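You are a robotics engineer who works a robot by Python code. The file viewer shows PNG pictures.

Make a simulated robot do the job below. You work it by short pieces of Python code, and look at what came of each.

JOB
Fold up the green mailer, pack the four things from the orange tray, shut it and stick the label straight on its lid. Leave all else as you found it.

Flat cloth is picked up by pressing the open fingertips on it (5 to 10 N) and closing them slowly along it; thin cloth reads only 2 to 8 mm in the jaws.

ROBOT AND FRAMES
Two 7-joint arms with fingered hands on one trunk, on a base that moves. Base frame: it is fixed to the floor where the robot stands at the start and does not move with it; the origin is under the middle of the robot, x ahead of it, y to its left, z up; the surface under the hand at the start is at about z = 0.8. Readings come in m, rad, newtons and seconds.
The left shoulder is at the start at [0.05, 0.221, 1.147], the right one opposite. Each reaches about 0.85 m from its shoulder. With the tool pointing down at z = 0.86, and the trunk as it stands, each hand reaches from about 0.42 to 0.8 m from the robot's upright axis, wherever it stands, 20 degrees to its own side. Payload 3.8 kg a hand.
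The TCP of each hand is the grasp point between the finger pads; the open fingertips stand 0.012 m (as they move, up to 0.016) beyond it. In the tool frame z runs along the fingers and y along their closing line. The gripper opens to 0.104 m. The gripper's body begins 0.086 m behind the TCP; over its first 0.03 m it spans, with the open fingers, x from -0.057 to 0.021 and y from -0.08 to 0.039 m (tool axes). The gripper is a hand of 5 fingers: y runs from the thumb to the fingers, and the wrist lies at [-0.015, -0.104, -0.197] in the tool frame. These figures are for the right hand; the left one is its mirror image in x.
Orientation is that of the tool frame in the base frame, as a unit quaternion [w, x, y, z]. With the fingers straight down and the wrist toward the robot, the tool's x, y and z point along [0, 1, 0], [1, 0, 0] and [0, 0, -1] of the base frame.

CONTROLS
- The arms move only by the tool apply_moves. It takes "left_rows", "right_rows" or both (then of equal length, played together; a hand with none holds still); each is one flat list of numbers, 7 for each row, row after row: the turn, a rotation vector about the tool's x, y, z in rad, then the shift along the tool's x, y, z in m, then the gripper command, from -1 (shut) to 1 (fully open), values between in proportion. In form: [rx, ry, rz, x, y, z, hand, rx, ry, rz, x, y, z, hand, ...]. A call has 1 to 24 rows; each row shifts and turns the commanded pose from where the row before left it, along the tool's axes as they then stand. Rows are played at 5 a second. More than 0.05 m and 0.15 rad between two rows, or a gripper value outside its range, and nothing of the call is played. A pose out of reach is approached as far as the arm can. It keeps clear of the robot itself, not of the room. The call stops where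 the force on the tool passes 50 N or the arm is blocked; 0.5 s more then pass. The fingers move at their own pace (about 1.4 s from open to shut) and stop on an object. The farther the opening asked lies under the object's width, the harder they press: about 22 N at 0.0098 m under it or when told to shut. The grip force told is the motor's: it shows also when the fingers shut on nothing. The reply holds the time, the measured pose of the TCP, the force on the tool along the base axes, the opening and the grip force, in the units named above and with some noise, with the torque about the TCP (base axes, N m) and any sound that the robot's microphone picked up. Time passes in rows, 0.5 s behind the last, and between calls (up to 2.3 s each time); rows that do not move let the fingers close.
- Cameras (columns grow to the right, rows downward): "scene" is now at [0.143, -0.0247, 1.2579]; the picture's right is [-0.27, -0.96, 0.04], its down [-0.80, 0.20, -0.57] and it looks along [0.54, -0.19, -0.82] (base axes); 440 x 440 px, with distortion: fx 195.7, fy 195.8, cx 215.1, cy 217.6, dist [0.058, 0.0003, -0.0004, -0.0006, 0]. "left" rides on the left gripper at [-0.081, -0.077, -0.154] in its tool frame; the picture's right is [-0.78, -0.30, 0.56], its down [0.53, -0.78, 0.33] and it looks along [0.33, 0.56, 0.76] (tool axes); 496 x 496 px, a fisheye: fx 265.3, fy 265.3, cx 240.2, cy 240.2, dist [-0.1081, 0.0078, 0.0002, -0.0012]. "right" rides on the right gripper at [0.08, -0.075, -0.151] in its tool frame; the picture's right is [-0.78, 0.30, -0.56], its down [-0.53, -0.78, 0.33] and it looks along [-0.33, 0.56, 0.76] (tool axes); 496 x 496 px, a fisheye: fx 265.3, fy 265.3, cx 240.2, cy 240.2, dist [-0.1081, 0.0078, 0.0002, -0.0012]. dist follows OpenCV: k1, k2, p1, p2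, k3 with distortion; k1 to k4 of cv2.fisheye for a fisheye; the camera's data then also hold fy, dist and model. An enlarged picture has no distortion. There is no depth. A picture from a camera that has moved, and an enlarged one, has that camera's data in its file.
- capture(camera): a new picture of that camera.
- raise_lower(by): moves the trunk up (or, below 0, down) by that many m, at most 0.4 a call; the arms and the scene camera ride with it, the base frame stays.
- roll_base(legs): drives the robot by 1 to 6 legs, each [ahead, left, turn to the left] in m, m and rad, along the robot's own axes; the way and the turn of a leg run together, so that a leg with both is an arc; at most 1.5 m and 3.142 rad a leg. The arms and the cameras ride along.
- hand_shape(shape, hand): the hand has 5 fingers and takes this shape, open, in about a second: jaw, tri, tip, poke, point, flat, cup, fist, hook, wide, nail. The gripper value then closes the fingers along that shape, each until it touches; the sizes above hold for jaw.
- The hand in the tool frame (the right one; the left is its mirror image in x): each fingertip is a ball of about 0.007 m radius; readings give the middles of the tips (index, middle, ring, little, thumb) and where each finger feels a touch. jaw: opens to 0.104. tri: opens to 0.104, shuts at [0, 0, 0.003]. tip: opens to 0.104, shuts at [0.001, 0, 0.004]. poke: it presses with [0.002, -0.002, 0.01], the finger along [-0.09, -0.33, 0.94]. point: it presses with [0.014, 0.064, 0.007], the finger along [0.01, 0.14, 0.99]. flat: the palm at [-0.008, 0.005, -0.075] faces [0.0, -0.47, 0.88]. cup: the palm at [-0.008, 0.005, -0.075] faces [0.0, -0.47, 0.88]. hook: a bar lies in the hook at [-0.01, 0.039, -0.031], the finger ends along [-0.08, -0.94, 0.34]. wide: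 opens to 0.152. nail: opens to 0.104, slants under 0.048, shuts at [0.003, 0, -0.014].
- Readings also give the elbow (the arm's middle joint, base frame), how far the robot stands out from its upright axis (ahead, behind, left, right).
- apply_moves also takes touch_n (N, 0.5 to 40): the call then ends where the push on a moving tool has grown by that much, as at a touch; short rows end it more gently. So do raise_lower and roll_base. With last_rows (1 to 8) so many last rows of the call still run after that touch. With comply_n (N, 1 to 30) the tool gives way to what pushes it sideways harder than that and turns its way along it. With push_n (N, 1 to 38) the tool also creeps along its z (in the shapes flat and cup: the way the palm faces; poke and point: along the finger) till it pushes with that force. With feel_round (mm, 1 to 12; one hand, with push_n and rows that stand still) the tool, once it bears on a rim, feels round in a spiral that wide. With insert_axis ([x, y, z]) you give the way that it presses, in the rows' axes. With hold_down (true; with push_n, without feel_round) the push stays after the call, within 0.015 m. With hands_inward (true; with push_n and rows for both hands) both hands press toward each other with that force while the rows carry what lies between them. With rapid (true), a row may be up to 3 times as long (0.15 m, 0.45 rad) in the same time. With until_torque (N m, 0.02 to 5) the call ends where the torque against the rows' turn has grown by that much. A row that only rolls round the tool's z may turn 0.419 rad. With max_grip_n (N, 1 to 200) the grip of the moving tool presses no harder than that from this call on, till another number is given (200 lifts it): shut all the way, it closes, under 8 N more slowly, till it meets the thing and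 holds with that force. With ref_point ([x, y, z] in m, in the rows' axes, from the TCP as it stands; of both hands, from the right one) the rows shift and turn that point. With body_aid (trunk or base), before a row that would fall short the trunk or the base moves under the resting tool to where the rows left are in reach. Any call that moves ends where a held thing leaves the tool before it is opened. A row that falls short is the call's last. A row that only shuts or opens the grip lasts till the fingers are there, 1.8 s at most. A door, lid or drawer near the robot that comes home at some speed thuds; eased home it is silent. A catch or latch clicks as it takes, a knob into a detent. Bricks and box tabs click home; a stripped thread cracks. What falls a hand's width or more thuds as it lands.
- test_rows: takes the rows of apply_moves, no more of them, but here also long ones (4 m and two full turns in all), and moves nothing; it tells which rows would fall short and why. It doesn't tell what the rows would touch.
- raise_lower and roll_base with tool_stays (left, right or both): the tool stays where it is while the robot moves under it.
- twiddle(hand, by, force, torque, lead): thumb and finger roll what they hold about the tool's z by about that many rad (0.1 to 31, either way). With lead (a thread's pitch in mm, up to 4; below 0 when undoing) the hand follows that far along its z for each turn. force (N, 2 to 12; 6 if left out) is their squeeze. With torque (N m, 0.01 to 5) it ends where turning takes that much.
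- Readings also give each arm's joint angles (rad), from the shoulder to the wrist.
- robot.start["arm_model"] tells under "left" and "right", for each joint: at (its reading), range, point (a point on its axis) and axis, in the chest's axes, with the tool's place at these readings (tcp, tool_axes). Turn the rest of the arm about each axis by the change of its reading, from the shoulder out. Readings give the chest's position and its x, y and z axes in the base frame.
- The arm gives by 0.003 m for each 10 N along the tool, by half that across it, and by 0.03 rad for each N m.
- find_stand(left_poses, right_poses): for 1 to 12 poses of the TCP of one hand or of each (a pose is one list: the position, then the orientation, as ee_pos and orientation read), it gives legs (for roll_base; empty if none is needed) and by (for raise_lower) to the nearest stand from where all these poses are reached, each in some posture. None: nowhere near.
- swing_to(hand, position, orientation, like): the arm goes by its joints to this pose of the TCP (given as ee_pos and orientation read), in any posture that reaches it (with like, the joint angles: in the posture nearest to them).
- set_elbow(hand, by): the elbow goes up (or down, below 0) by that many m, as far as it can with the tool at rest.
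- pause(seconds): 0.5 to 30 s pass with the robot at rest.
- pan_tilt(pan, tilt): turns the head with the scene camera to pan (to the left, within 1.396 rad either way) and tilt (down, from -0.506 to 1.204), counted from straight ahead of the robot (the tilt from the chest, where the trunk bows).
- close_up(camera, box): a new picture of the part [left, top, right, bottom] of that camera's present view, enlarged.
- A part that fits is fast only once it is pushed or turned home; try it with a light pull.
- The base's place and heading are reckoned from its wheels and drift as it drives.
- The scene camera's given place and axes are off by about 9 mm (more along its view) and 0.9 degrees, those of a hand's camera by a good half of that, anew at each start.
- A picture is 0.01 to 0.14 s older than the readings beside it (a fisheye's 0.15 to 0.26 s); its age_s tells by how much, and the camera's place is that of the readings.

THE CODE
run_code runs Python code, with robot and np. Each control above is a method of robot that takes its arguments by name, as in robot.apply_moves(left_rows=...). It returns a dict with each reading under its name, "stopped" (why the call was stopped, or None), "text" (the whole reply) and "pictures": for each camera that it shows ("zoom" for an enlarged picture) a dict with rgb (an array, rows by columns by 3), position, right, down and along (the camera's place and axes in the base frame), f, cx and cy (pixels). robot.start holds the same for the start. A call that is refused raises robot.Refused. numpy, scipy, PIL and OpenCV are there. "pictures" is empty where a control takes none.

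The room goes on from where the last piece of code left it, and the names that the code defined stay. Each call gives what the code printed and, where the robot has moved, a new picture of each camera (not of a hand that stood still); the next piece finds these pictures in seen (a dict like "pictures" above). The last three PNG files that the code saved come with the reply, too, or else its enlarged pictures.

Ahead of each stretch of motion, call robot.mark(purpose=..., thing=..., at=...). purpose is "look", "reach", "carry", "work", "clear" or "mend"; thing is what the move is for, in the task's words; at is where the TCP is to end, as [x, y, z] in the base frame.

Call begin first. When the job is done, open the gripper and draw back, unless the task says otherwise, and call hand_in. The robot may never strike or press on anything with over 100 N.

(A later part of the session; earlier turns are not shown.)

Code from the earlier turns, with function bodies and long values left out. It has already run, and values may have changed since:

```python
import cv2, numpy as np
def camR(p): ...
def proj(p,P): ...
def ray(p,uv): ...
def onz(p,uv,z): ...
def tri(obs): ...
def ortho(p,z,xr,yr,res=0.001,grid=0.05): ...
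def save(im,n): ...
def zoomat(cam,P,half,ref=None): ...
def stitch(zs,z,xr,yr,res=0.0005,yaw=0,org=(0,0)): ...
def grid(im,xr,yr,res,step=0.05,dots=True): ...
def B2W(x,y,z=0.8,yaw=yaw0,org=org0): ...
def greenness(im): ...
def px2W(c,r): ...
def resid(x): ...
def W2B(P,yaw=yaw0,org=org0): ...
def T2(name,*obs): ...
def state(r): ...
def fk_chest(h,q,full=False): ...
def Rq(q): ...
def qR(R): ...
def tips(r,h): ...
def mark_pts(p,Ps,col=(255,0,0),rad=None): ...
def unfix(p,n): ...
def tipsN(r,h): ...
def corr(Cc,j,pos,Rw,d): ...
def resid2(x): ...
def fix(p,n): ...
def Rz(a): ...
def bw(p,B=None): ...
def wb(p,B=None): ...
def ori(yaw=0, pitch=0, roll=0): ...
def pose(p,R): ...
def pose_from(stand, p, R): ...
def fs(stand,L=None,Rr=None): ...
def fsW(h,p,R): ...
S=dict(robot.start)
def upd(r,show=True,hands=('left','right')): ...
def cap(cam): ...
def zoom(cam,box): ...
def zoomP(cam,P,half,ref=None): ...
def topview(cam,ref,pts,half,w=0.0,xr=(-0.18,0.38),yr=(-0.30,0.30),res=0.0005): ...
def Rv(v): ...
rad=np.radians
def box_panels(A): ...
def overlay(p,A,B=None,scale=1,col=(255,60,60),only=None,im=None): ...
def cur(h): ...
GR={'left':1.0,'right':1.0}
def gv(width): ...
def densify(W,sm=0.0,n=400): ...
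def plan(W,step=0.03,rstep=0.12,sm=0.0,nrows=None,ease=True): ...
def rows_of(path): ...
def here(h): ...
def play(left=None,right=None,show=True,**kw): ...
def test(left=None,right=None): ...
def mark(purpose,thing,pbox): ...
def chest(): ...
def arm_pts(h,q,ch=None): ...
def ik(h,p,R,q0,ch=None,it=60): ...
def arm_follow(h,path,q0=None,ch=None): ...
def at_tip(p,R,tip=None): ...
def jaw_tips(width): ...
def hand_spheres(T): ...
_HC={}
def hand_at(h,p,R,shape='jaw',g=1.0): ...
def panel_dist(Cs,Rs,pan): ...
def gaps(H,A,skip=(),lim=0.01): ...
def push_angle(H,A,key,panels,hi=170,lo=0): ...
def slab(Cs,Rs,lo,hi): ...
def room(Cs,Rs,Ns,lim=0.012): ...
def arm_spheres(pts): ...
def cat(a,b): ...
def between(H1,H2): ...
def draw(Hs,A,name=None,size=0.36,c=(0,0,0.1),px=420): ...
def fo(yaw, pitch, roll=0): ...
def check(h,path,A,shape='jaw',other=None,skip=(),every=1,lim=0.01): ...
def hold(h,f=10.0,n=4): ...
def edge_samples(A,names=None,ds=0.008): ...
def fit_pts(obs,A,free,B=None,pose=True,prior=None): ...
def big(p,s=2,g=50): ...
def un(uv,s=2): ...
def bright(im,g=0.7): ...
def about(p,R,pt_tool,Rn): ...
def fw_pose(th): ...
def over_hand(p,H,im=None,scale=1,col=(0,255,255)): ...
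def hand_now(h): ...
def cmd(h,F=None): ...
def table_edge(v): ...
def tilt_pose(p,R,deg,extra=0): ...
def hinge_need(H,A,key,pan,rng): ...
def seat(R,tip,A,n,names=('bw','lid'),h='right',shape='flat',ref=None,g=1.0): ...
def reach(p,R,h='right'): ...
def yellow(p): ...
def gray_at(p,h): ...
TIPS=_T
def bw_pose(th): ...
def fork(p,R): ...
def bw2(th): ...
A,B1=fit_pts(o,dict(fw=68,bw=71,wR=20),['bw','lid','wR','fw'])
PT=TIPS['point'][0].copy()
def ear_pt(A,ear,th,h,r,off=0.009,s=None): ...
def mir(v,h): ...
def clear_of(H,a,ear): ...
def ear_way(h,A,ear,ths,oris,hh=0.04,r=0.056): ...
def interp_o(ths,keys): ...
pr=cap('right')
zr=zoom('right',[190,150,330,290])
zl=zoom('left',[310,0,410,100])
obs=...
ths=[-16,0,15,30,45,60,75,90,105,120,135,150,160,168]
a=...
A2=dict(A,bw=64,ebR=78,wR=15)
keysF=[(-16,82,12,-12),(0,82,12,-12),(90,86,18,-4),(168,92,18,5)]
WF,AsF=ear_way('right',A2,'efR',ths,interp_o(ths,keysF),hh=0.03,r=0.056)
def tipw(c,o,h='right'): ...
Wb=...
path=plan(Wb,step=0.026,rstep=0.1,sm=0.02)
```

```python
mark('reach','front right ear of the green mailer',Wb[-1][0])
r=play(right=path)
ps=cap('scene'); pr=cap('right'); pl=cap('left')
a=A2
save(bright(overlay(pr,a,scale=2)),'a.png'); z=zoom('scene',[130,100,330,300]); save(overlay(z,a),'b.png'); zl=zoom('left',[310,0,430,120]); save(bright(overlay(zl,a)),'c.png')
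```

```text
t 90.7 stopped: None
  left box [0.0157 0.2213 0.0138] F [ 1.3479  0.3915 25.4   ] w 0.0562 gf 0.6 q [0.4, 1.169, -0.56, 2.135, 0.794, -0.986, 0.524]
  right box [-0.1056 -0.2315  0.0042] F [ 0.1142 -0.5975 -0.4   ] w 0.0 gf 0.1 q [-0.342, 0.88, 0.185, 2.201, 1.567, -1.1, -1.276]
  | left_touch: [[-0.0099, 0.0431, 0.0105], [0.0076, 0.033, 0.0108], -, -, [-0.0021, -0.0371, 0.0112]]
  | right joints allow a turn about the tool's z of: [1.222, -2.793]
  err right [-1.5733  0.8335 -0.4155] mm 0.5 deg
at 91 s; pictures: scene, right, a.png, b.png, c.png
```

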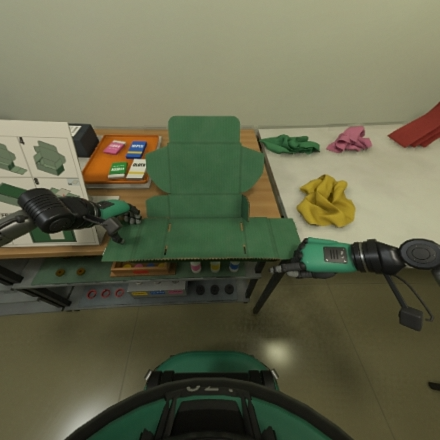

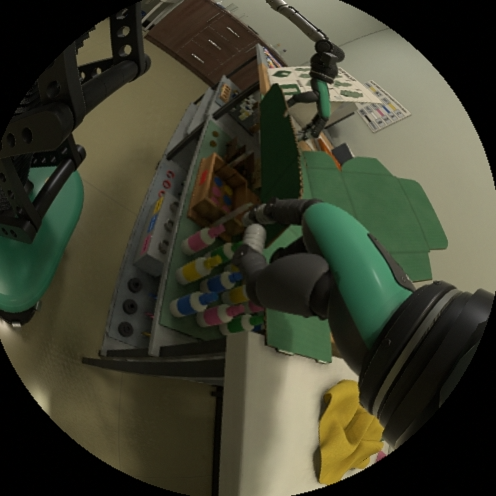

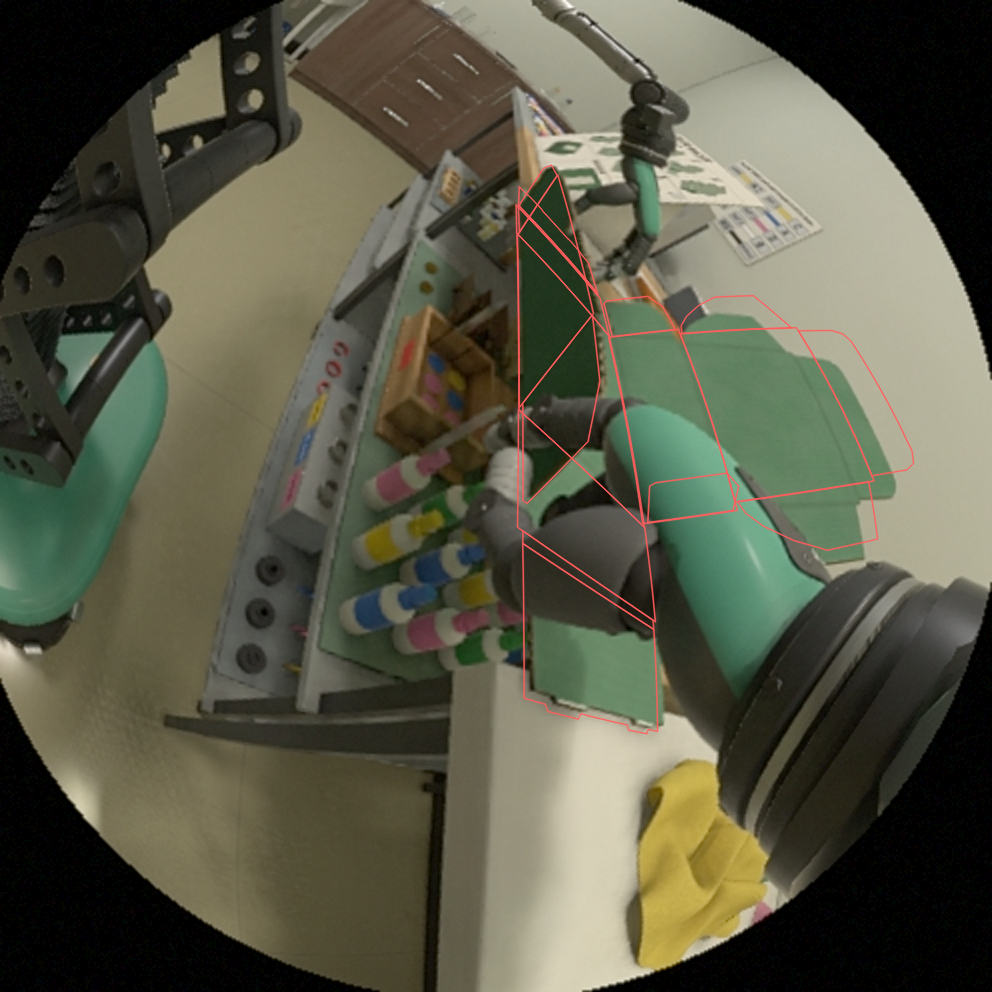

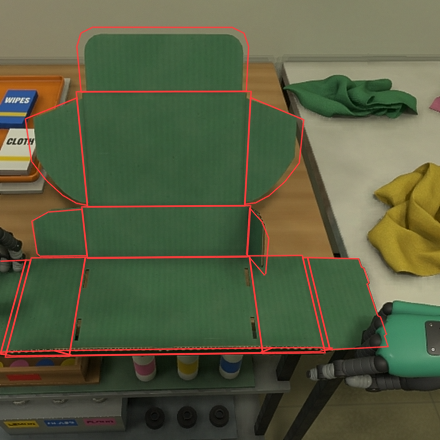

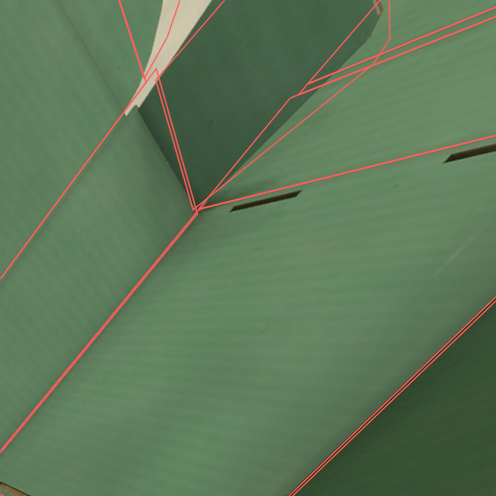

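```python
zs=zoom('scene',[215,175,275,235]); 
obs=[(pr,un((862,558)),'wR',(0.2652,-0.1715)),(pr,un((755,318)),'wL',(0.2652,0.1715))]
A.update(bw=57,lid=-3.5,wR=15.5,ebR=82)
save(bright(overlay(zs,A)),'a.png')
ths=[0,15,30,45,60,75,90,105,120,135,150,160,167]
WF=[];AsF=[]
for th,o in zip(ths,interp_o(ths,keysF)):
    a=dict(A,fw=np.interp(th,[0,30,90,130,167],[68,72,72,68,63]))
    w,aa=ear_way('right',a,'efR',[th],[o],hh=0.025,r=0.056); WF+=w; AsF+=aa
for th,w,a in zip(ths,WF,AsF):
    H=hand_at('right',w[0],w[1],'point'); print('  ',th,w[0].round(3),gaps(H,a,lim=0.015),room(*H))
path=plan([here('right')]+WF,step=0.016,rstep=0.1,sm=0.012); test(right=path)
```

```text
0 [-0.088 -0.237  0.006] ['efR:index -7.6'] []
   15 [-0.073 -0.237  0.01 ] ['efR:index -4.1'] []
   30 [-0.057 -0.232  0.013] ['efR:index -2.3'] []
   45 [-0.044 -0.225  0.016] ['efR:index -2.4'] []
   60 [-0.033 -0.214  0.017] ['efR:index -3.2'] []
   75 [-0.025 -0.201  0.018] ['efR:index -3.7'] []
   90 [-0.021 -0.186  0.018] ['efR:index -4.0'] []
   105 [-0.021 -0.171  0.019] ['efR:index -4.1'] []
   120 [-0.024 -0.156  0.018] ['efR:index -4.0'] []
   135 [-0.031 -0.143  0.016] ['efR:index -3.7'] []
   150 [-0.04  -0.132  0.013] ['efR:index -3.2'] []
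   160 [-0.048 -0.126  0.009] ['fw:thumb 14.4', 'efR:index -2.7'] []
   167 [-0.053 -0.123  0.007] ['fw:thumb 8.4', 'efR:index -2.4'] []
TEST 13 rows: every row is in reach
right fingertips at the last pose, as now bent (base frame): [[0.304, -0.162, 0.829], [0.305, -0.25, 0.859], [0.318, -0.259, 0.863], [0.33, -0.264, 0.865], [0.291, -0.199, 0.844]]
at 91 s; pictures: scene, a.png
```

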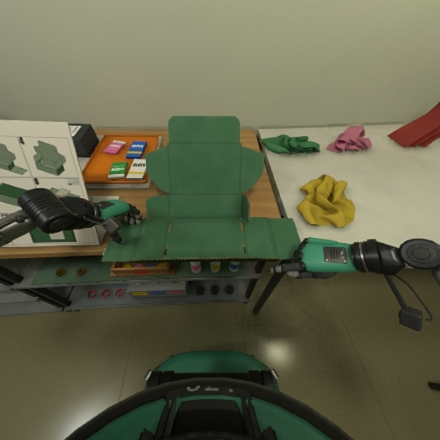

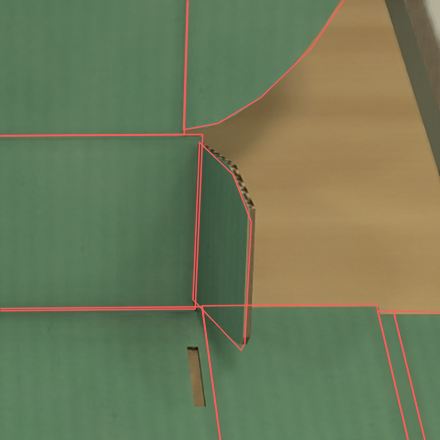

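```python
A['ebR']=81
mark('work','front right ear of the green mailer',WF[-1][0])
r=play(right=path)
ps=cap('scene'); pr=cap('right'); pl=cap('left')
a=dict(A,fw=63,efR=165)
save(bright(overlay(pr,a,scale=2)),'a.png'); z=zoom('scene',[200,210,290,300]); save(overlay(z,a),'b.png'); zl=zoom('left',[376,20,496,140]); save(bright(overlay(zl,a)),'c.png')
```

```text
t 93.8 stopped: None
  left box [0.0156 0.2214 0.0138] F [ 2.3266 -0.5262 25.1   ] w 0.0562 gf 0.6 q [0.4, 1.169, -0.56, 2.135, 0.794, -0.986, 0.524]
  right box [-0.0528 -0.1231  0.008 ] F [0.6362 0.8748 0.6   ] w 0.0 gf 0.1 q [0.408, 0.67, -0.415, 1.794, 1.635, -1.398, -1.145]
  | left_touch: [[-0.0102, 0.0433, 0.0112], [0.0075, 0.0324, 0.0111], -, -, [-0.0028, -0.0367, 0.0126]]
  | right_touch: [[0.0197, 0.0702, 0.0041], -, -, -, -]
  | right joints allow a turn about the tool's z of: [2.443, -2.269]
  err right [0.5037 0.1438 1.347 ] mm 0.5 deg
at 94 s; pictures: scene, right, a.png, b.png, c.png
```

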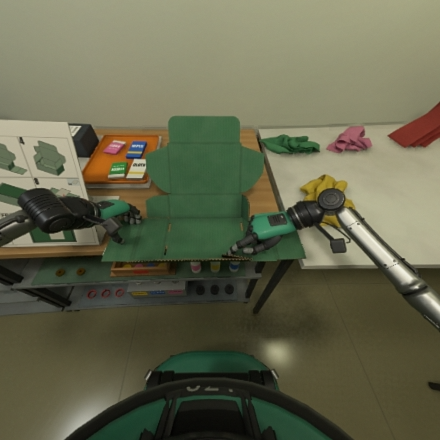

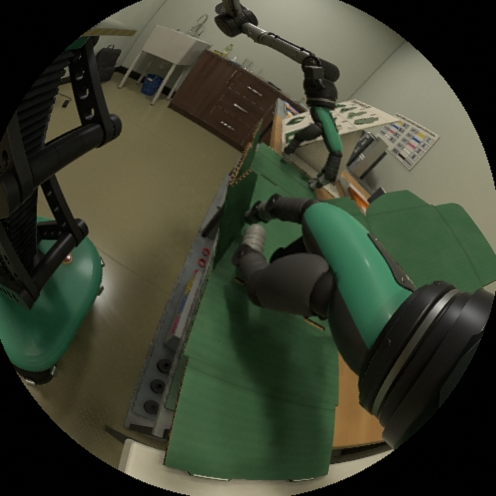

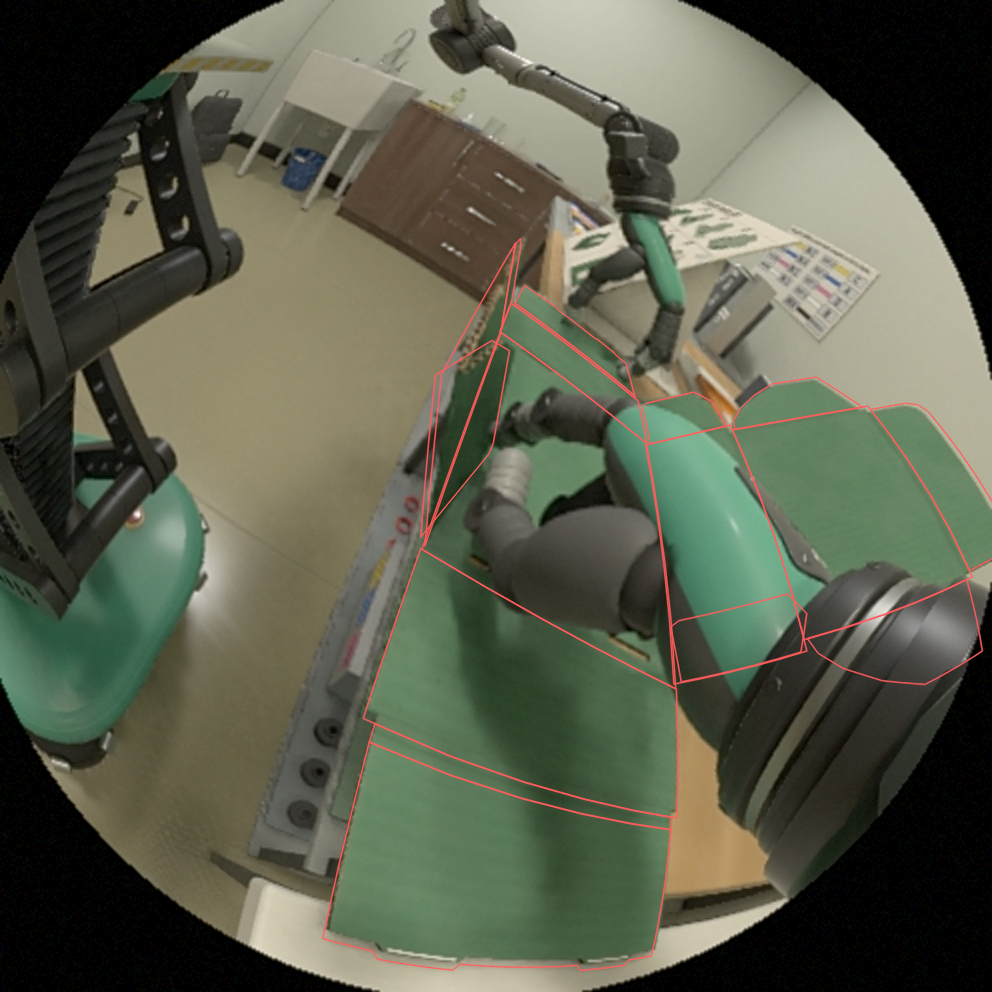

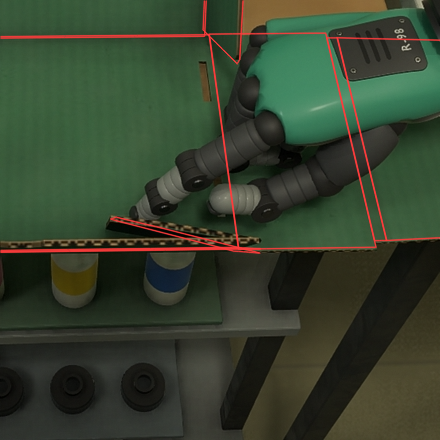

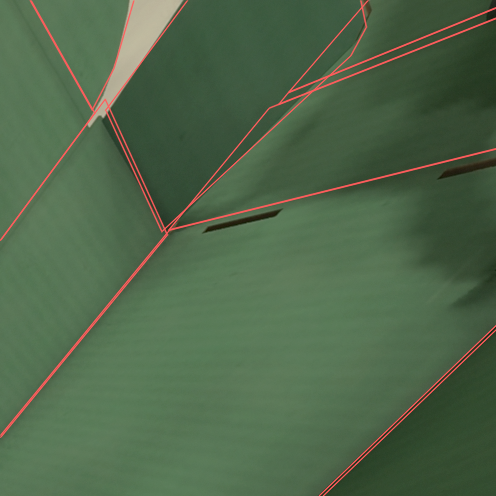

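```python
A.update(fw=66,efR=85)
def jt(h,g,i): return mir(jaw_tips((g+1)*0.052)[i],h)
for g in (1.0,gv(0.09),gv(0.075)):
  for pit in (15,8,0,-8,-16,-24):
    for uf in (-0.012,0.01):
        R=ori(0,pit); p=np.array([uf,0.03,0.0085])-R@jt('left',g,1)
        H=hand_at('left',p,R,'jaw',g); a=dict(A,efR=85)
        th=push_angle(H,a,'fw',['fw'],hi=100,lo=40)
        print(round((g+1)*0.052,3),pit,uf,p.round(3),th[:3],None if th[3] is None else th[3].round(3),'thumb tip',(p+R@jt('left',g,4)).round(3))
R=ori(0,0); p=np.array([-0.012,0.03,0.0085])-R@jt('left',1,1)
draw([hand_at('left',p,R,'jaw',1)],A,'a.png',size=0.2,c=(0,0,0.1))
```

```text
0.104 15 -0.012 [-0.07   0.019 -0.003] (np.float64(101.0), 'fw', np.str_('ring')) [-0.149  0.047 -0.003] thumb tip [-0.127  0.019 -0.02 ]
0.104 15 0.01 [-0.048  0.019 -0.003] (np.float64(101.0), 'fw', np.str_('palm')) [-0.16   0.015 -0.005] thumb tip [-0.105  0.019 -0.02 ]
0.104 8 -0.012 [-0.071  0.019  0.004] (np.float64(101.0), 'fw', np.str_('little')) [-0.155  0.064  0.003] thumb tip [-0.13   0.019 -0.006]
0.104 8 0.01 [-0.049  0.019  0.004] (np.float64(88.0), 'fw', np.str_('thumb')) [-0.156  0.01  -0.016] thumb tip [-0.108  0.019 -0.006]
0.104 0 -0.012 [-0.071  0.019  0.012] (np.float64(70.0), 'fw', np.str_('thumb')) [-0.16   0.01  -0.011] thumb tip [-0.131  0.019  0.01 ]
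0.104 0 0.01 [-0.049  0.019  0.012] (np.float64(90.0), 'fw', np.str_('thumb')) [-0.157  0.01  -0.014] thumb tip [-0.109  0.019  0.01 ]
0.104 -8 -0.012 [-0.07   0.019  0.021] (np.float64(67.0), 'fw', np.str_('thumb')) [-0.162  0.011 -0.004] thumb tip [-0.13   0.019  0.027]
0.104 -8 0.01 [-0.048  0.019  0.021] (np.float64(90.0), 'fw', np.str_('thumb')) [-0.159  0.011 -0.011] thumb tip [-0.108  0.019  0.027]
0.104 -16 -0.012 [-0.068  0.019  0.029] (np.float64(66.0), 'fw', np.str_('thumb')) [-0.158  0.013 -0.006] thumb tip [-0.126  0.019  0.043]
0.104 -16 0.01 [-0.046  0.019  0.029] (np.float64(88.0), 'fw', np.str_('thumb')) [-0.154  0.013 -0.011] thumb tip [-0.104  0.019  0.043]
0.104 -24 -0.012 [-0.064  0.019  0.036] (np.float64(64.0), 'fw', np.str_('thumb')) [-0.155  0.017 -0.006] thumb tip [-0.12   0.019  0.059]
0.104 -24 0.01 [-0.042  0.019  0.036] (np.float64(86.0), 'fw', np.str_('thumb')) [-0.154  0.015 -0.009] thumb tip [-0.098  0.019  0.059]
0.09 15 -0.012 [-0.063  0.019 -0.001] (np.float64(101.0), 'fw', np.str_('little')) [-0.152  0.064 -0.002] thumb tip [-0.114  0.019 -0.017]
0.09 15 0.01 [-0.041  0.019 -0.001] (np.float64(101.0), 'fw', np.str_('palm')) [-0.163  0.015  0.001] thumb tip [-0.092  0.019 -0.017]
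0.09 8 -0.012 [-0.064  0.019  0.005] (np.float64(101.0), 'fw', np.str_('palm')) [-0.165  0.015  0.002] thumb tip [-0.116  0.019 -0.004]
0.09 8 0.01 [-0.042  0.019  0.005] (np.float64(93.0), 'fw', np.str_('thumb')) [-0.156  0.009 -0.016] thumb tip [-0.094  0.019 -0.004]
0.09 0 -0.012 [-0.064  0.019  0.012] (np.float64(77.0), 'fw', np.str_('thumb')) [-0.161  0.01  -0.01 ] thumb tip [-0.117  0.019  0.01 ]
0.09 0 0.01 [-0.042  0.019  0.012] (np.float64(95.0), 'fw', np.str_('thumb')) [-0.156  0.01  -0.014] thumb tip [-0.095  0.019  0.01 ]
0.09 -8 -0.012 [-0.063  0.019  0.02 ] (np.float64(77.0), 'fw', np.str_('thumb')) [-0.162  0.01  -0.007] thumb tip [-0.116  0.019  0.025]
0.09 -8 0.01 [-0.041  0.019  0.02 ] (np.float64(96.0), 'fw', np.str_('thumb')) [-0.157  0.01  -0.013] thumb tip [-0.094  0.019  0.025]
0.09 -16 -0.012 [-0.061  0.019  0.027] (np.float64(77.0), 'fw', np.str_('thumb')) [-0.155  0.012 -0.01 ] thumb tip [-0.112  0.019  0.039]
0.09 -16 0.01 [-0.039  0.019  0.027] (np.float64(95.0), 'fw', np.str_('thumb')) [-0.154  0.011 -0.01 ] thumb tip [-0.09   0.019  0.039]
0.09 -24 -0.012 [-0.058  0.019  0.033] (np.float64(78.0), 'fw', np.str_('thumb')) [-0.157  0.013 -0.008] thumb tip [-0.107  0.019  0.053]
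0.09 -24 0.01 [-0.036  0.019  0.033] (np.float64(96.0), 'fw', np.str_('thumb')) [-0.152  0.013 -0.011] thumb tip [-0.085  0.019  0.053]
0.075 15 -0.012 [-0.056  0.019  0.001] (np.float64(101.0), 'fw', np.str_('palm')) [-0.161  0.015  0.   ] thumb tip [-0.099  0.019 -0.013]
0.075 15 0.01 [-0.034  0.019  0.001] (np.float64(96.0), 'fw', np.str_('thumb')) [-0.151  0.009 -0.018] thumb tip [-0.077  0.019 -0.013]
0.075 8 -0.012 [-0.057  0.019  0.006] (np.float64(82.0), 'fw', np.str_('thumb')) [-0.16   0.009 -0.014] thumb tip [-0.101  0.019 -0.002]
0.075 8 0.01 [-0.035  0.019  0.006] (np.float64(101.0), 'fw', np.str_('thumb')) [-0.074  0.019 -0.005] thumb tip [-0.079  0.019 -0.002]
0.075 0 -0.012 [-0.056  0.019  0.012] (np.float64(85.0), 'fw', np.str_('thumb')) [-0.158  0.009 -0.013] thumb tip [-0.102  0.019  0.01 ]
0.075 0 0.01 [-0.034  0.019  0.012] (np.float64(101.0), 'fw', np.str_('thumb')) [-0.086  0.019 -0.007] thumb tip [-0.08   0.019  0.01 ]
0.075 -8 -0.012 [-0.056  0.019  0.019] (np.float64(87.0), 'fw', np.str_('thumb')) [-0.157  0.01  -0.013] thumb tip [-0.101  0.019  0.023]
0.075 -8 0.01 [-0.034  0.019  0.019] (np.float64(101.0), 'fw', np.str_('thumb')) [-0.155  0.01  -0.011] thumb tip [-0.079  0.019  0.023]
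0.075 -16 -0.012 [-0.054  0.019  0.025] (np.float64(87.0), 'fw', np.str_('thumb')) [-0.152  0.011 -0.012] thumb tip [-0.098  0.019  0.035]
0.075 -16 0.01 [-0.032  0.019  0.025] (np.float64(101.0), 'fw', np.str_('thumb')) [-0.151  0.011 -0.008] thumb tip [-0.076  0.019  0.035]
0.075 -24 -0.012 [-0.051  0.019  0.03 ] (np.float64(90.0), 'fw', np.str_('thumb')) [-0.157  0.012 -0.009] thumb tip [-0.094  0.019  0.047]
0.075 -24 0.01 [-0.029  0.019  0.03 ] (np.float64(101.0), 'fw', np.str_('thumb')) [-0.153  0.012 -0.005] thumb tip [-0.072  0.019  0.047]
at 94 s; pictures: a.png
```

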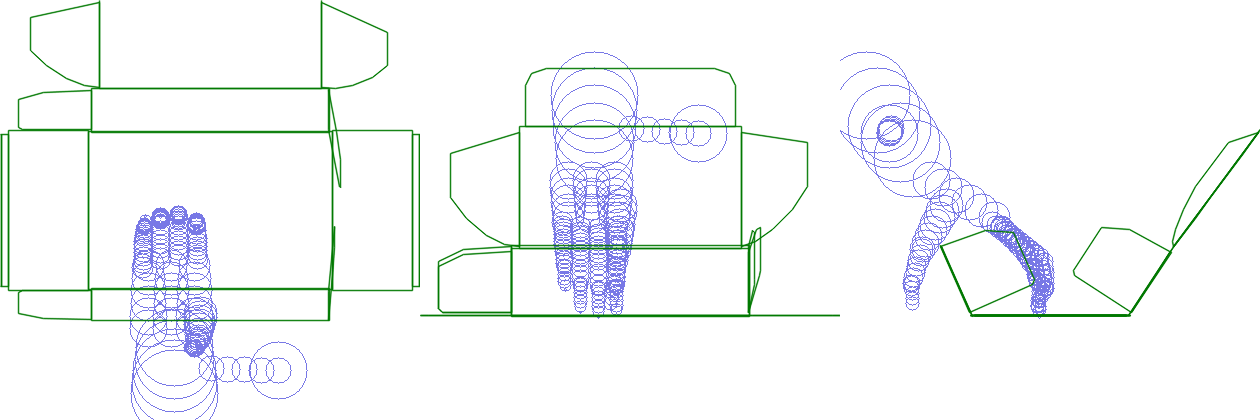

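```python
def hz(gam,dip,sig,h='right'):
    """fingers' heading, their dip below level, spin (0 index side up, 90 palm down); mirrored for the left hand"""
    g,d,s=rad(gam),rad(dip),rad(sig)
    z=np.array([np.cos(d)*np.cos(g),np.cos(d)*np.sin(g),-np.sin(d)]); y0=np.array([np.sin(g),-np.cos(g),0]); x0=np.cross(y0,z)
    y=y0*np.cos(s)+x0*np.sin(s); R=np.stack([np.cross(y,z),y,z],1)
    return R if h=='right' else np.diag([1,-1,1])@R@np.diag([-1,1,1])
def tipz(c,o,h='right',pt=None,g=1.0):
    R=hz(*o,h=h); return (np.array(c,float)-R@mir(PT if pt is None else pt,h),R,g)
def arm_ok(h,p,R,q0=None):
    q,e=ik(h,p,R,S[h+'_joint angles'] if q0 is None else q0,it=100); pts=arm_pts(h,q)[2]
    return q,e,room(*arm_spheres(pts),lim=0.01)
def free_of(H,a,tip_panels=(),tip_r=0.022,idx=19):
    m=1;who=''
    near=np.linalg.norm(H[0]-H[0][idx],axis=1)<tip_r
    for n,pan in box_panels(a).items():
        d,X=panel_dist(H[0],H[1],pan)
        if n in tip_panels: d=np.where(near,1,d)
        i=d.argmin()
        if d[i]<m: m=d[i]; who=n+':'+H[2][i]
    return m,who
H=hand_at('right',np.zeros(3),np.eye(3),'point'); print('middle',H[0][22:44:4].round(3))
print('HOOK')
res=[]
for gam in (70,85,100,115):
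  for dip in (10,20,30,40):
    for sig in (0,20,40,60,80):
      for hh in (0.04,0.05):
        ms=[]
        for bwv,extra in ((57,0.008),(73,0),(89,0)):
            a=dict(A,bw=bwv,fw=88,oR=78,sR=45,iR=27,lid=-3); T=box_panels(a)['bw'][1]
            c=(T@[0.0755+hh,-0.100,-0.009-extra,1])[:3]; p,R,_=tipz(c,(gam,dip,sig)); H=hand_at('right',p,R,'point')
            m,who=free_of(H,a,('bw',)); rm=room(*H,lim=0.004)
            ms.append((m if not rm else -1,who))
        m=min(ms); res.append((round(m[0]*1000,1),gam,dip,sig,hh,m[1]))
res.sort(reverse=True); print(res[:14])
print('LIFT')
for o in ((55,15,25),(60,15,45),(65,20,30),(45,20,30),(70,10,10),(50,25,50)):
    p,R,_=tipz((-0.056,-0.228,-0.016),o); H=hand_at('right',p,R,'point'); q,e,rm=arm_ok('right',p,R)
    print(o,p.round(3),gaps(H,dict(A,fw=88),lim=0.012),room(*H),q.round(2),round(e,4),rm,round(reach(p,R),3))
```

```text
middle [[-0.011  0.028 -0.069]
 [ 0.007  0.016 -0.059]
 [ 0.025  0.004 -0.048]
 [ 0.014 -0.007 -0.047]
 [ 0.002 -0.012 -0.047]
 [-0.013 -0.005 -0.053]]
HOOK
[(np.float64(-7.0), 115, 30, 0, 0.05, 'oR:thumb'), (np.float64(-7.2), 100, 40, 20, 0.05, 'oR:thumb'), (np.float64(-7.4), 115, 40, 0, 0.04, 'oR:thumb'), (np.float64(-9.5), 115, 40, 0, 0.05, 'oR:thumb'), (np.float64(-10.0), 100, 30, 0, 0.05, 'oR:thumb'), (np.float64(-10.2), 100, 40, 0, 0.05, 'sR:thumb'), (np.float64(-10.2), 100, 40, 0, 0.04, 'oR:thumb'), (np.float64(-10.2), 85, 40, 20, 0.05, 'oR:thumb'), (np.float64(-13.0), 85, 40, 0, 0.05, 'iR:thumb'), (np.float64(-13.0), 85, 30, 0, 0.05, 'oR:thumb'), (np.float64(-13.6), 85, 40, 0, 0.04, 'sR:thumb'), (np.float64(-14.1), 70, 40, 20, 0.05, 'oR:thumb'), (np.float64(-15.9), 70, 40, 0, 0.05, 'iR:thumb'), (np.float64(-15.9), 70, 30, 0, 0.05, 'oR:thumb')]
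LIFT
(55, 15, 25) [-0.106 -0.203 -0.056] ['iR:index 1.9'] ['white:index -6.9'] [-0.57  0.06  0.21  1.81  2.37 -0.76 -1.23] 0.0 [] 0.431
(60, 15, 45) [-0.095 -0.22  -0.072] ['iR:index 1.9'] ['white:index -9.6'] [-0.36  0.2   0.2   1.5   2.46 -1.1  -1.54] 0.0 [] 0.494
(65, 20, 30) [-0.108 -0.218 -0.059] ['iR:index -0.8'] ['white:index -9.6'] [-0.51  0.25  0.21  1.75  2.33 -0.86 -1.2 ] 0.0 [] 0.444
(45, 20, 30) [-0.102 -0.201 -0.059] ['iR:index 0.2'] ['white:index -1.5'] [-0.61 -0.1   0.22  1.87  2.31 -0.68 -1.39] 0.0 [] 0.416
(70, 10, 10) [-0.117 -0.208 -0.041] ['iR:index 3.1'] ['white:index -9.6'] [-0.58  0.3   0.17  1.83  2.35 -0.77 -0.82] 0.0001 [] 0.426
(50, 25, 50) [-0.096 -0.225 -0.071] ['iR:index -1.7'] ['white:index -7.3'] [-0.48  0.11  0.26  1.71  2.34 -0.9  -1.6 ] 0.0 [] 0.452
at 94 s; pictures: none, as the robot has not moved
```

```python
src=open('lib2.py').read()
i0=src.index('def hand_spheres'); i1=src.index('_HC={}')
fn=src[i0:i1].replace("(1,0.7),np.array([0,0.9,-0.4]))\n        capsule(p[0]","(1,0.7),np.array([0,(T[i]-MCP[i])[2],-(T[i]-MCP[i])[1]]))\n        capsule(p[0]").replace("dor=np.cross([1,0,0],-d); dor*=np.sign(dor@[0,0.9,-0.4]) if abs(dor@[0,0.9,-0.4])>0.2 else 1","dor=np.array([0,d[2],-d[1]])")
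exec(fn); _HC.clear()
H=hand_at('right',np.zeros(3),np.eye(3),'point'); print('middle',H[0][22:44:4].round(3)); print((H[0][22:88]+H[1][22:88,None]).max(0))
def show_hand(p,h,shape,g=1.0,s=2):
    im=cv2.resize(p['rgb'],None,fx=s,fy=s,interpolation=cv2.INTER_CUBIC); c,R=cur(h); Cs,Rs,Ns=hand_at(h,c,R,shape,g); W=bw(Cs); uv=(proj(p,W)+0.5)*s-0.5
    d=np.linalg.norm(W-p['position'],axis=1)
    for q,r,dd,n in list(zip(uv,Rs,d,Ns))[::2]:
        if n not in('cam','wrist') and np.abs(q).max()<3000: cv2.circle(im,(int(q[0]),int(q[1])),int(p['f']*s*r/dd),(255,80,80),1,cv2.LINE_AA)
    return im
z=zoom('scene',[215,195,305,285]); save(show_hand(z,'right','point'),'a.png')
res=[]
for shape,g,pt in (('point',1,PT),('jaw',1,jaw_tips(0.104)[0]),('jaw',gv(0.08),jaw_tips(0.08)[0]),('flat',1,TIPS['flat'][0]),('flat',1,TIPS['flat'][1])):
 res=[]
 for gam in (85,100,115,130):
  for dip in (0,10,20,30,40,55):
    for sig in (-20,0,20,40,60,80,100):
      for hh in (0.04,0.055):
        ms=[]
        for bwv,extra in ((89,0),(57,0.008),(73,0)):
            a=dict(A,bw=bwv,fw=88,oR=80,sR=45,iR=27,lid=-3); T=box_panels(a)['bw'][1]
            c=(T@[0.0755+hh,-0.102,-0.009-extra,1])[:3]; p,R,_=tipz(c,(gam,dip,sig),pt=pt); H=hand_at('right',p,R,shape,g)
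            m,who=free_of(H,a,('bw','ebR'),tip_r=0.04); rm=room(*H,lim=0.003)
            ms.append((float(m) if not rm else -1,who))
            if ms[-1][0]<-0.01: break
        m=min(ms); res.append((round(m[0]*1000,1),gam,dip,sig,hh,m[1]))
 res.sort(reverse=True); print(shape,round(g,2),res[:6])
```

```text
middle [[-0.011  0.028 -0.069]
 [-0.01   0.021 -0.046]
 [-0.01   0.014 -0.023]
 [-0.01  -0.    -0.03 ]
 [-0.009 -0.009 -0.039]
 [-0.01  -0.011 -0.057]]
[-0.0004  0.0385 -0.0133]
point 1 [(4.5, 130, 55, 20, 0.04, 'oR:thumb'), (4.0, 130, 55, 40, 0.055, 'lid:index'), (3.8, 130, 55, 60, 0.055, 'lid:index'), (3.5, 130, 55, 80, 0.055, 'lid:index'), (3.1, 130, 55, 100, 0.055, 'lid:index'), (2.8, 115, 55, 40, 0.055, 'wR:index')]
jaw 1 [(6.4, 130, 40, 0, 0.055, 'wR:index'), (2.2, 115, 40, 0, 0.055, 'wR:index'), (-1.9, 130, 55, 20, 0.055, 'wR:index'), (-2.9, 130, 40, -20, 0.055, 'wR:index'), (-5.8, 115, 40, -20, 0.055, 'sR:thumb'), (-6.0, 115, 55, 20, 0.055, 'wR:index')]
jaw 0.54 [(5.8, 130, 40, 0, 0.055, 'wR:palm'), (3.2, 115, 40, 0, 0.055, 'wR:index'), (-4.1, 130, 40, -20, 0.055, 'wR:palm'), (-6.2, 130, 55, 20, 0.055, 'wR:palm'), (-7.2, 115, 40, -20, 0.055, 'oR:thumb'), (-7.2, 100, 40, 0, 0.055, 'oR:thumb')]
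flat 1 [(-7.8, 100, 55, 40, 0.055, 'oR:index'), (-8.3, 130, 55, -20, 0.055, 'iR:index'), (-8.9, 115, 55, -20, 0.055, 'iR:thumb'), (-9.5, 85, 55, 40, 0.055, 'oR:thumb'), (-9.9, 100, 55, -20, 0.055, 'iR:thumb'), (-10.1, 100, 55, -20, 0.04, 'iR:index')]
flat 1 [(-7.6, 130, 55, 20, 0.055, 'oR:index'), (-7.7, 130, 20, -20, 0.055, 'oR:middle'), (-7.9, 130, 40, -20, 0.055, 'iR:index'), (-8.5, 115, 55, 0, 0.055, 'iR:index'), (-8.6, 115, 55, 20, 0.055, 'sR:index'), (-8.6, 115, 40, -20, 0.055, 'iR:index')]
at 94 s; pictures: a.png
```

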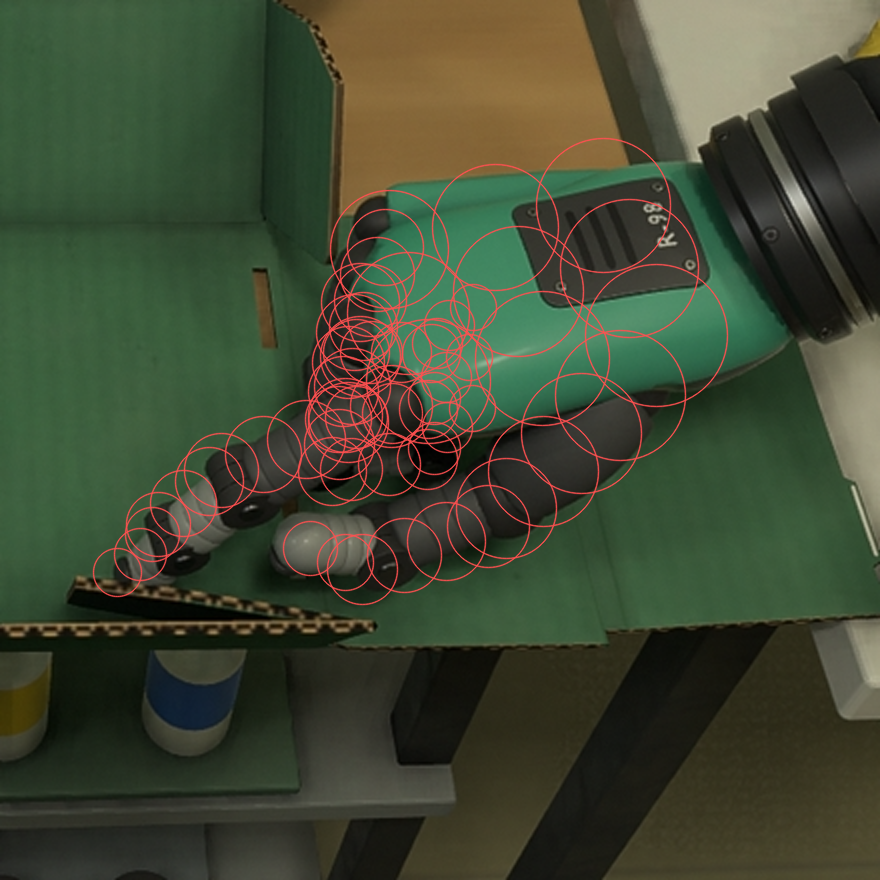

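```python
def ear_pt2(th,h,r=0.056): return ear_pt(dict(A,fw=66),'efR',th,h,r)[0]
up=(np.array([-0.062,-0.055,0.125]),ori(0,-6),1.0)
Wb=[here('right'),tipw(ear_pt2(140,0.032),(90,18,3)),tipw(ear_pt2(110,0.045),(84,16,0)),tipw(ear_pt2(88,0.062),(76,13,0)),tipw(ear_pt2(78,0.09),(62,9,0)),tipw((-0.02,-0.11,0.125),(35,2,0)),up]
path=plan(Wb,step=0.028,rstep=0.13,sm=0.02)
for p,R,g in path:
    H=hand_at('right',p,R,'point'); th=push_angle(H,A,'efR',['efR'],hi=176,lo=84)
    print(p.round(3),(p+R@PT).round(3),th[:3],gaps(H,dict(A,efR=th[0]),lim=0.012),room(*H))
test(right=path)
```

```text
[-0.053 -0.123  0.008] [-0.069 -0.061  0.032] (np.float64(170.0), 'efR', np.str_('index')) ['fw:thumb 7.5', 'efR:index 0.3'] []
[-0.044 -0.131  0.015] [-0.059 -0.069  0.039] (np.float64(157.0), 'efR', np.str_('index')) ['efR:index 0.6'] []
[-0.037 -0.152  0.031] [-0.047 -0.088  0.053] (np.float64(131.0), 'efR', np.str_('index')) ['efR:index 0.2'] []
[-0.041 -0.173  0.047] [-0.045 -0.108  0.067] (np.float64(109.0), 'efR', np.str_('index')) ['efR:index 0.5'] []
[-0.055 -0.19   0.063] [-0.051 -0.123  0.08 ] (np.float64(92.0), 'efR', np.str_('index')) ['efR:index 0.2'] []
[-0.07  -0.194  0.078] [-0.058 -0.128  0.092] (84, None, None) ['efR:index 3.3'] []
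[-0.082 -0.196  0.091] [-0.061 -0.131  0.104] (84, None, None) [] []
[-0.078 -0.186  0.099] [-0.05  -0.124  0.11 ] (84, None, None) [] []
[-0.074 -0.176  0.107] [-0.038 -0.118  0.116] (84, None, None) [] []
[-0.07  -0.166  0.115] [-0.027 -0.113  0.121] (84, None, None) [] []
[-0.067 -0.152  0.121] [-0.017 -0.104  0.125] (84, None, None) [] []
[-0.066 -0.13   0.122] [-0.011 -0.089  0.124] (84, None, None) [] []
[-0.065 -0.109  0.123] [-0.005 -0.075  0.123] (84, None, None) [] []
[-0.064 -0.087  0.124] [-0.    -0.061  0.122] (84, None, None) [] []
[-0.063 -0.066  0.125] [ 0.004 -0.048  0.121] (84, None, None) [] []
[-0.062 -0.055  0.125] [ 0.005 -0.042  0.12 ] (84, None, None) [] []
TEST 15 rows: every row is in reach
right fingertips at the last pose, as now bent (base frame): [[0.379, -0.165, 0.919], [0.31, -0.164, 0.982], [0.302, -0.178, 0.989], [0.299, -0.189, 0.993], [0.351, -0.151, 0.948]]
at 94 s; pictures: scene
```

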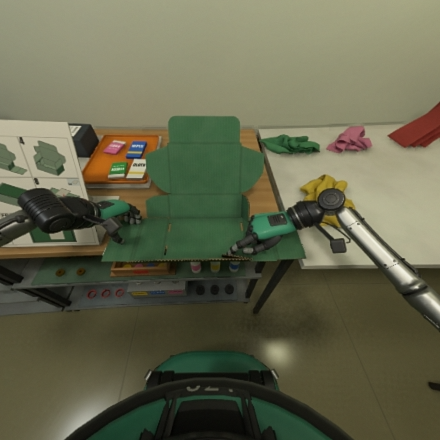

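```python
mark('reach','base and front wall of the green mailer',up[0])
r=play(right=path)
r=robot.hand_shape(shape='wide',hand='right'); upd(r)
print(S['right_fingertips'],S['right_gripper_width'])
TIPS['wide']=np.array(S['right_fingertips'])
ps=cap('scene'); pr=cap('right'); pl=cap('left')
save(bright(overlay(pr,A,scale=2)),'a.png'); z=zoom('scene',[130,100,330,300]); save(overlay(z,A),'b.png')
```

```text
t 97.5 stopped: None
  left box [0.0156 0.2214 0.0138] F [ 1.7495 -1.2725 25.5   ] w 0.0562 gf 0.7 q [0.4, 1.171, -0.56, 2.136, 0.794, -0.986, 0.524]
  right box [-0.0598 -0.0549  0.1237] F [ 0.104  -0.2814  0.6   ] w 0.0 gf 0.1 q [0.894, 0.454, -0.923, 2.302, 0.497, -2.009, 1.143]
  | left_touch: [[-0.0102, 0.0432, 0.011], [0.0084, 0.033, 0.0107], -, -, [-0.0033, -0.037, 0.0122]]
  | right joints allow a turn about the tool's z of: [1.571, -4.363]
  err right [ 2.2275  0.0963 -1.3   ] mm 0.2 deg
t 98.4 stopped: None
  left box [0.0157 0.2214 0.0138] F [ 1.8474 -0.3834 24.9   ] w 0.0562 gf 0.0 q [0.4, 1.171, -0.56, 2.136, 0.794, -0.986, 0.524]
  right box [-0.0599 -0.0551  0.1233] F [-0.1326 -0.7953 -0.3   ] w 0.1258 gf 0.1 q [0.892, 0.456, -0.923, 2.304, 0.496, -2.009, 1.141]
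  | left_touch: [[-0.0106, 0.0429, 0.0107], [0.0082, 0.0334, 0.0116], -, -, [-0.0021, -0.0372, 0.0125]]
[[0.0058, 0.0825, -0.014], [-0.012, 0.0751, -0.0085], [-0.0289, 0.0731, -0.0108], [-0.0455, 0.0666, -0.0259], [0.0022, -0.0795, -0.0112]] 0.1258
at 99 s; pictures: scene, right, a.png, b.png
```

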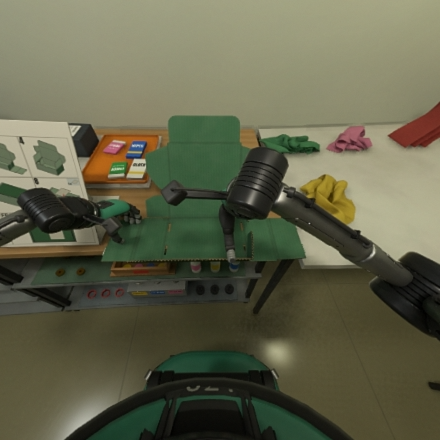

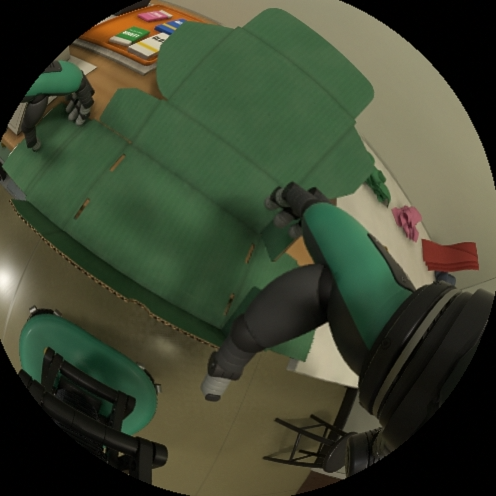

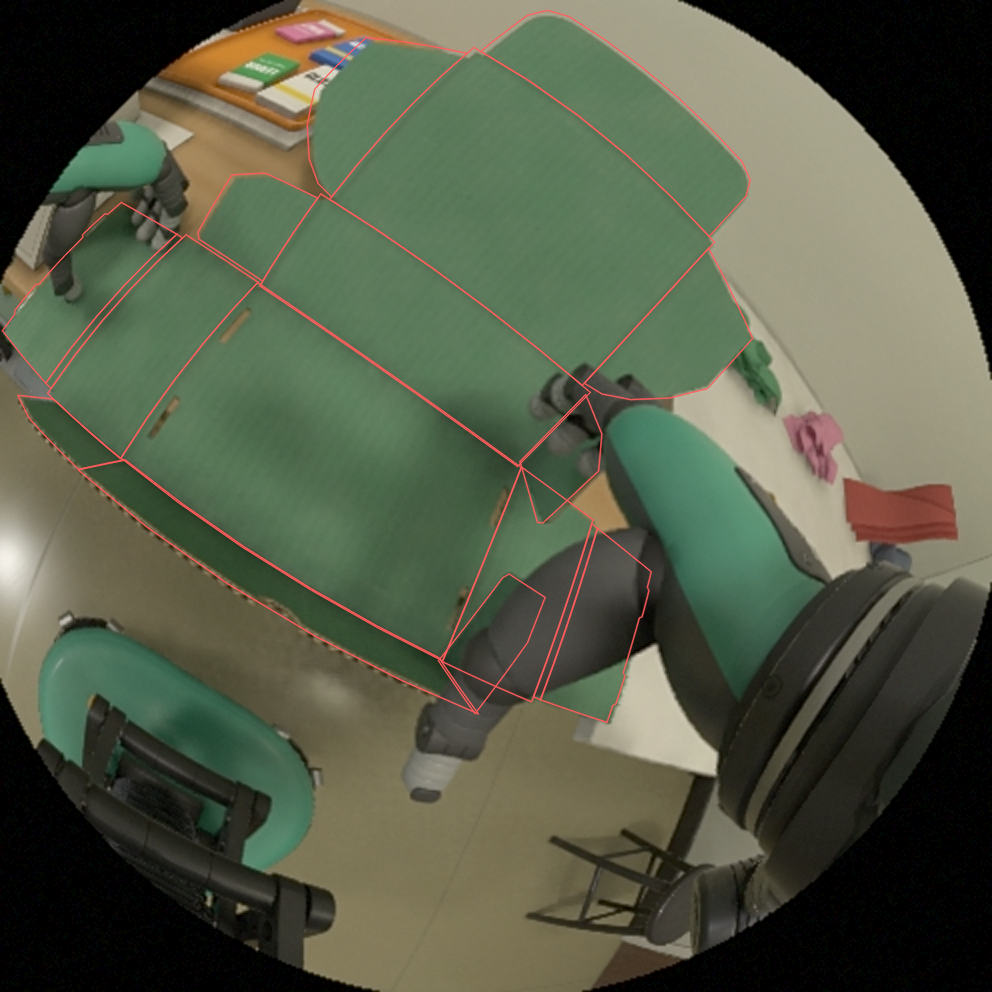

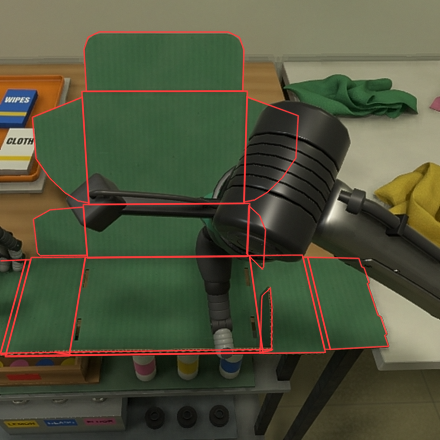

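```python
gW=lambda w: float(np.clip(w/0.076-1,-1,1))
GR['right']=1.0
g1=gW(0.104)
Wd=[here('right'),(np.array([-0.064,-0.048,0.085]),ori(0,-7),gW(0.125)),(np.array([-0.062,-0.042,0.055]),ori(0,-8),g1),(np.array([-0.054,-0.040,0.034]),ori(0,-8),g1)]
path=plan(Wd,step=0.016,sm=0.015); test(right=path)
for p,R,g in path: print(p.round(3),round((g+1)*0.076,3),push_angle(hand_at('right',p,R,'jaw',1),A,'fw',['fw'],hi=95,lo=60)[:3])
mark('reach','base and front wall of the green mailer',(-0.05,-0.04,0.02))
r=play(right=path)
print(S['right_fingertips'],S['right_gripper_width'])
ps=cap('scene'); pr=cap('right'); pl=cap('left')
a=dict(A,fw=84)
save(bright(overlay(pr,a,scale=2)),'a.png'); save(bright(overlay(pl,a,scale=2)),'b.png')
```

```text
TEST 7 rows: every row is in reach
right fingertips at the last pose, as now bent (base frame): [[0.405, -0.167, 0.838], [0.399, -0.182, 0.837], [0.392, -0.197, 0.839], [0.383, -0.212, 0.859], [0.248, -0.115, 0.86]]
[-0.06  -0.055  0.123] 0.152 (60, None, None)
[-0.061 -0.054  0.116] 0.147 (60, None, None)
[-0.062 -0.051  0.101] 0.136 (60, None, None)
[-0.064 -0.048  0.086] 0.125 (60, None, None)
[-0.063 -0.045  0.071] 0.115 (60, None, None)
[-0.062 -0.042  0.056] 0.104 (60, None, None)
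[-0.057 -0.041  0.041] 0.104 (np.float64(69.0), 'fw', np.str_('thumb'))
[-0.054 -0.04   0.034] 0.104 (np.float64(76.0), 'fw', np.str_('thumb'))
t 100.5 stopped: None
  left box [0.0155 0.2214 0.0138] F [ 2.4796 -0.3631 24.9   ] w 0.0562 gf 1.3 q [0.4, 1.171, -0.56, 2.136, 0.794, -0.986, 0.524]
  right box [-0.0554 -0.0386  0.0349] F [-0.2712 -0.42    3.4   ] w 0.1065 gf 5.1 q [0.852, 0.515, -1.121, 2.176, 0.414, -1.768, 1.218]
  | left_touch: [[-0.0101, 0.043, 0.0112], [0.0084, 0.0338, 0.0112], -, -, [-0.0026, -0.0368, 0.0121]]
  | right_touch: [-, -, -, -, [0.0015, -0.0495, -0.0303]]
  | right joints allow a turn about the tool's z of: [0.349, -4.189]
  err right [-1.3632  1.4376  0.9   ] mm 0.3 deg
[[0.0064, 0.0528, 0.0037], [-0.0112, 0.0575, 0.003], [-0.0268, 0.0554, 0.0005], [-0.0435, 0.0543, -0.018], [-0.0001, -0.064, -0.0012]] 0.1065
at 101 s; pictures: scene, right, a.png, b.png
```

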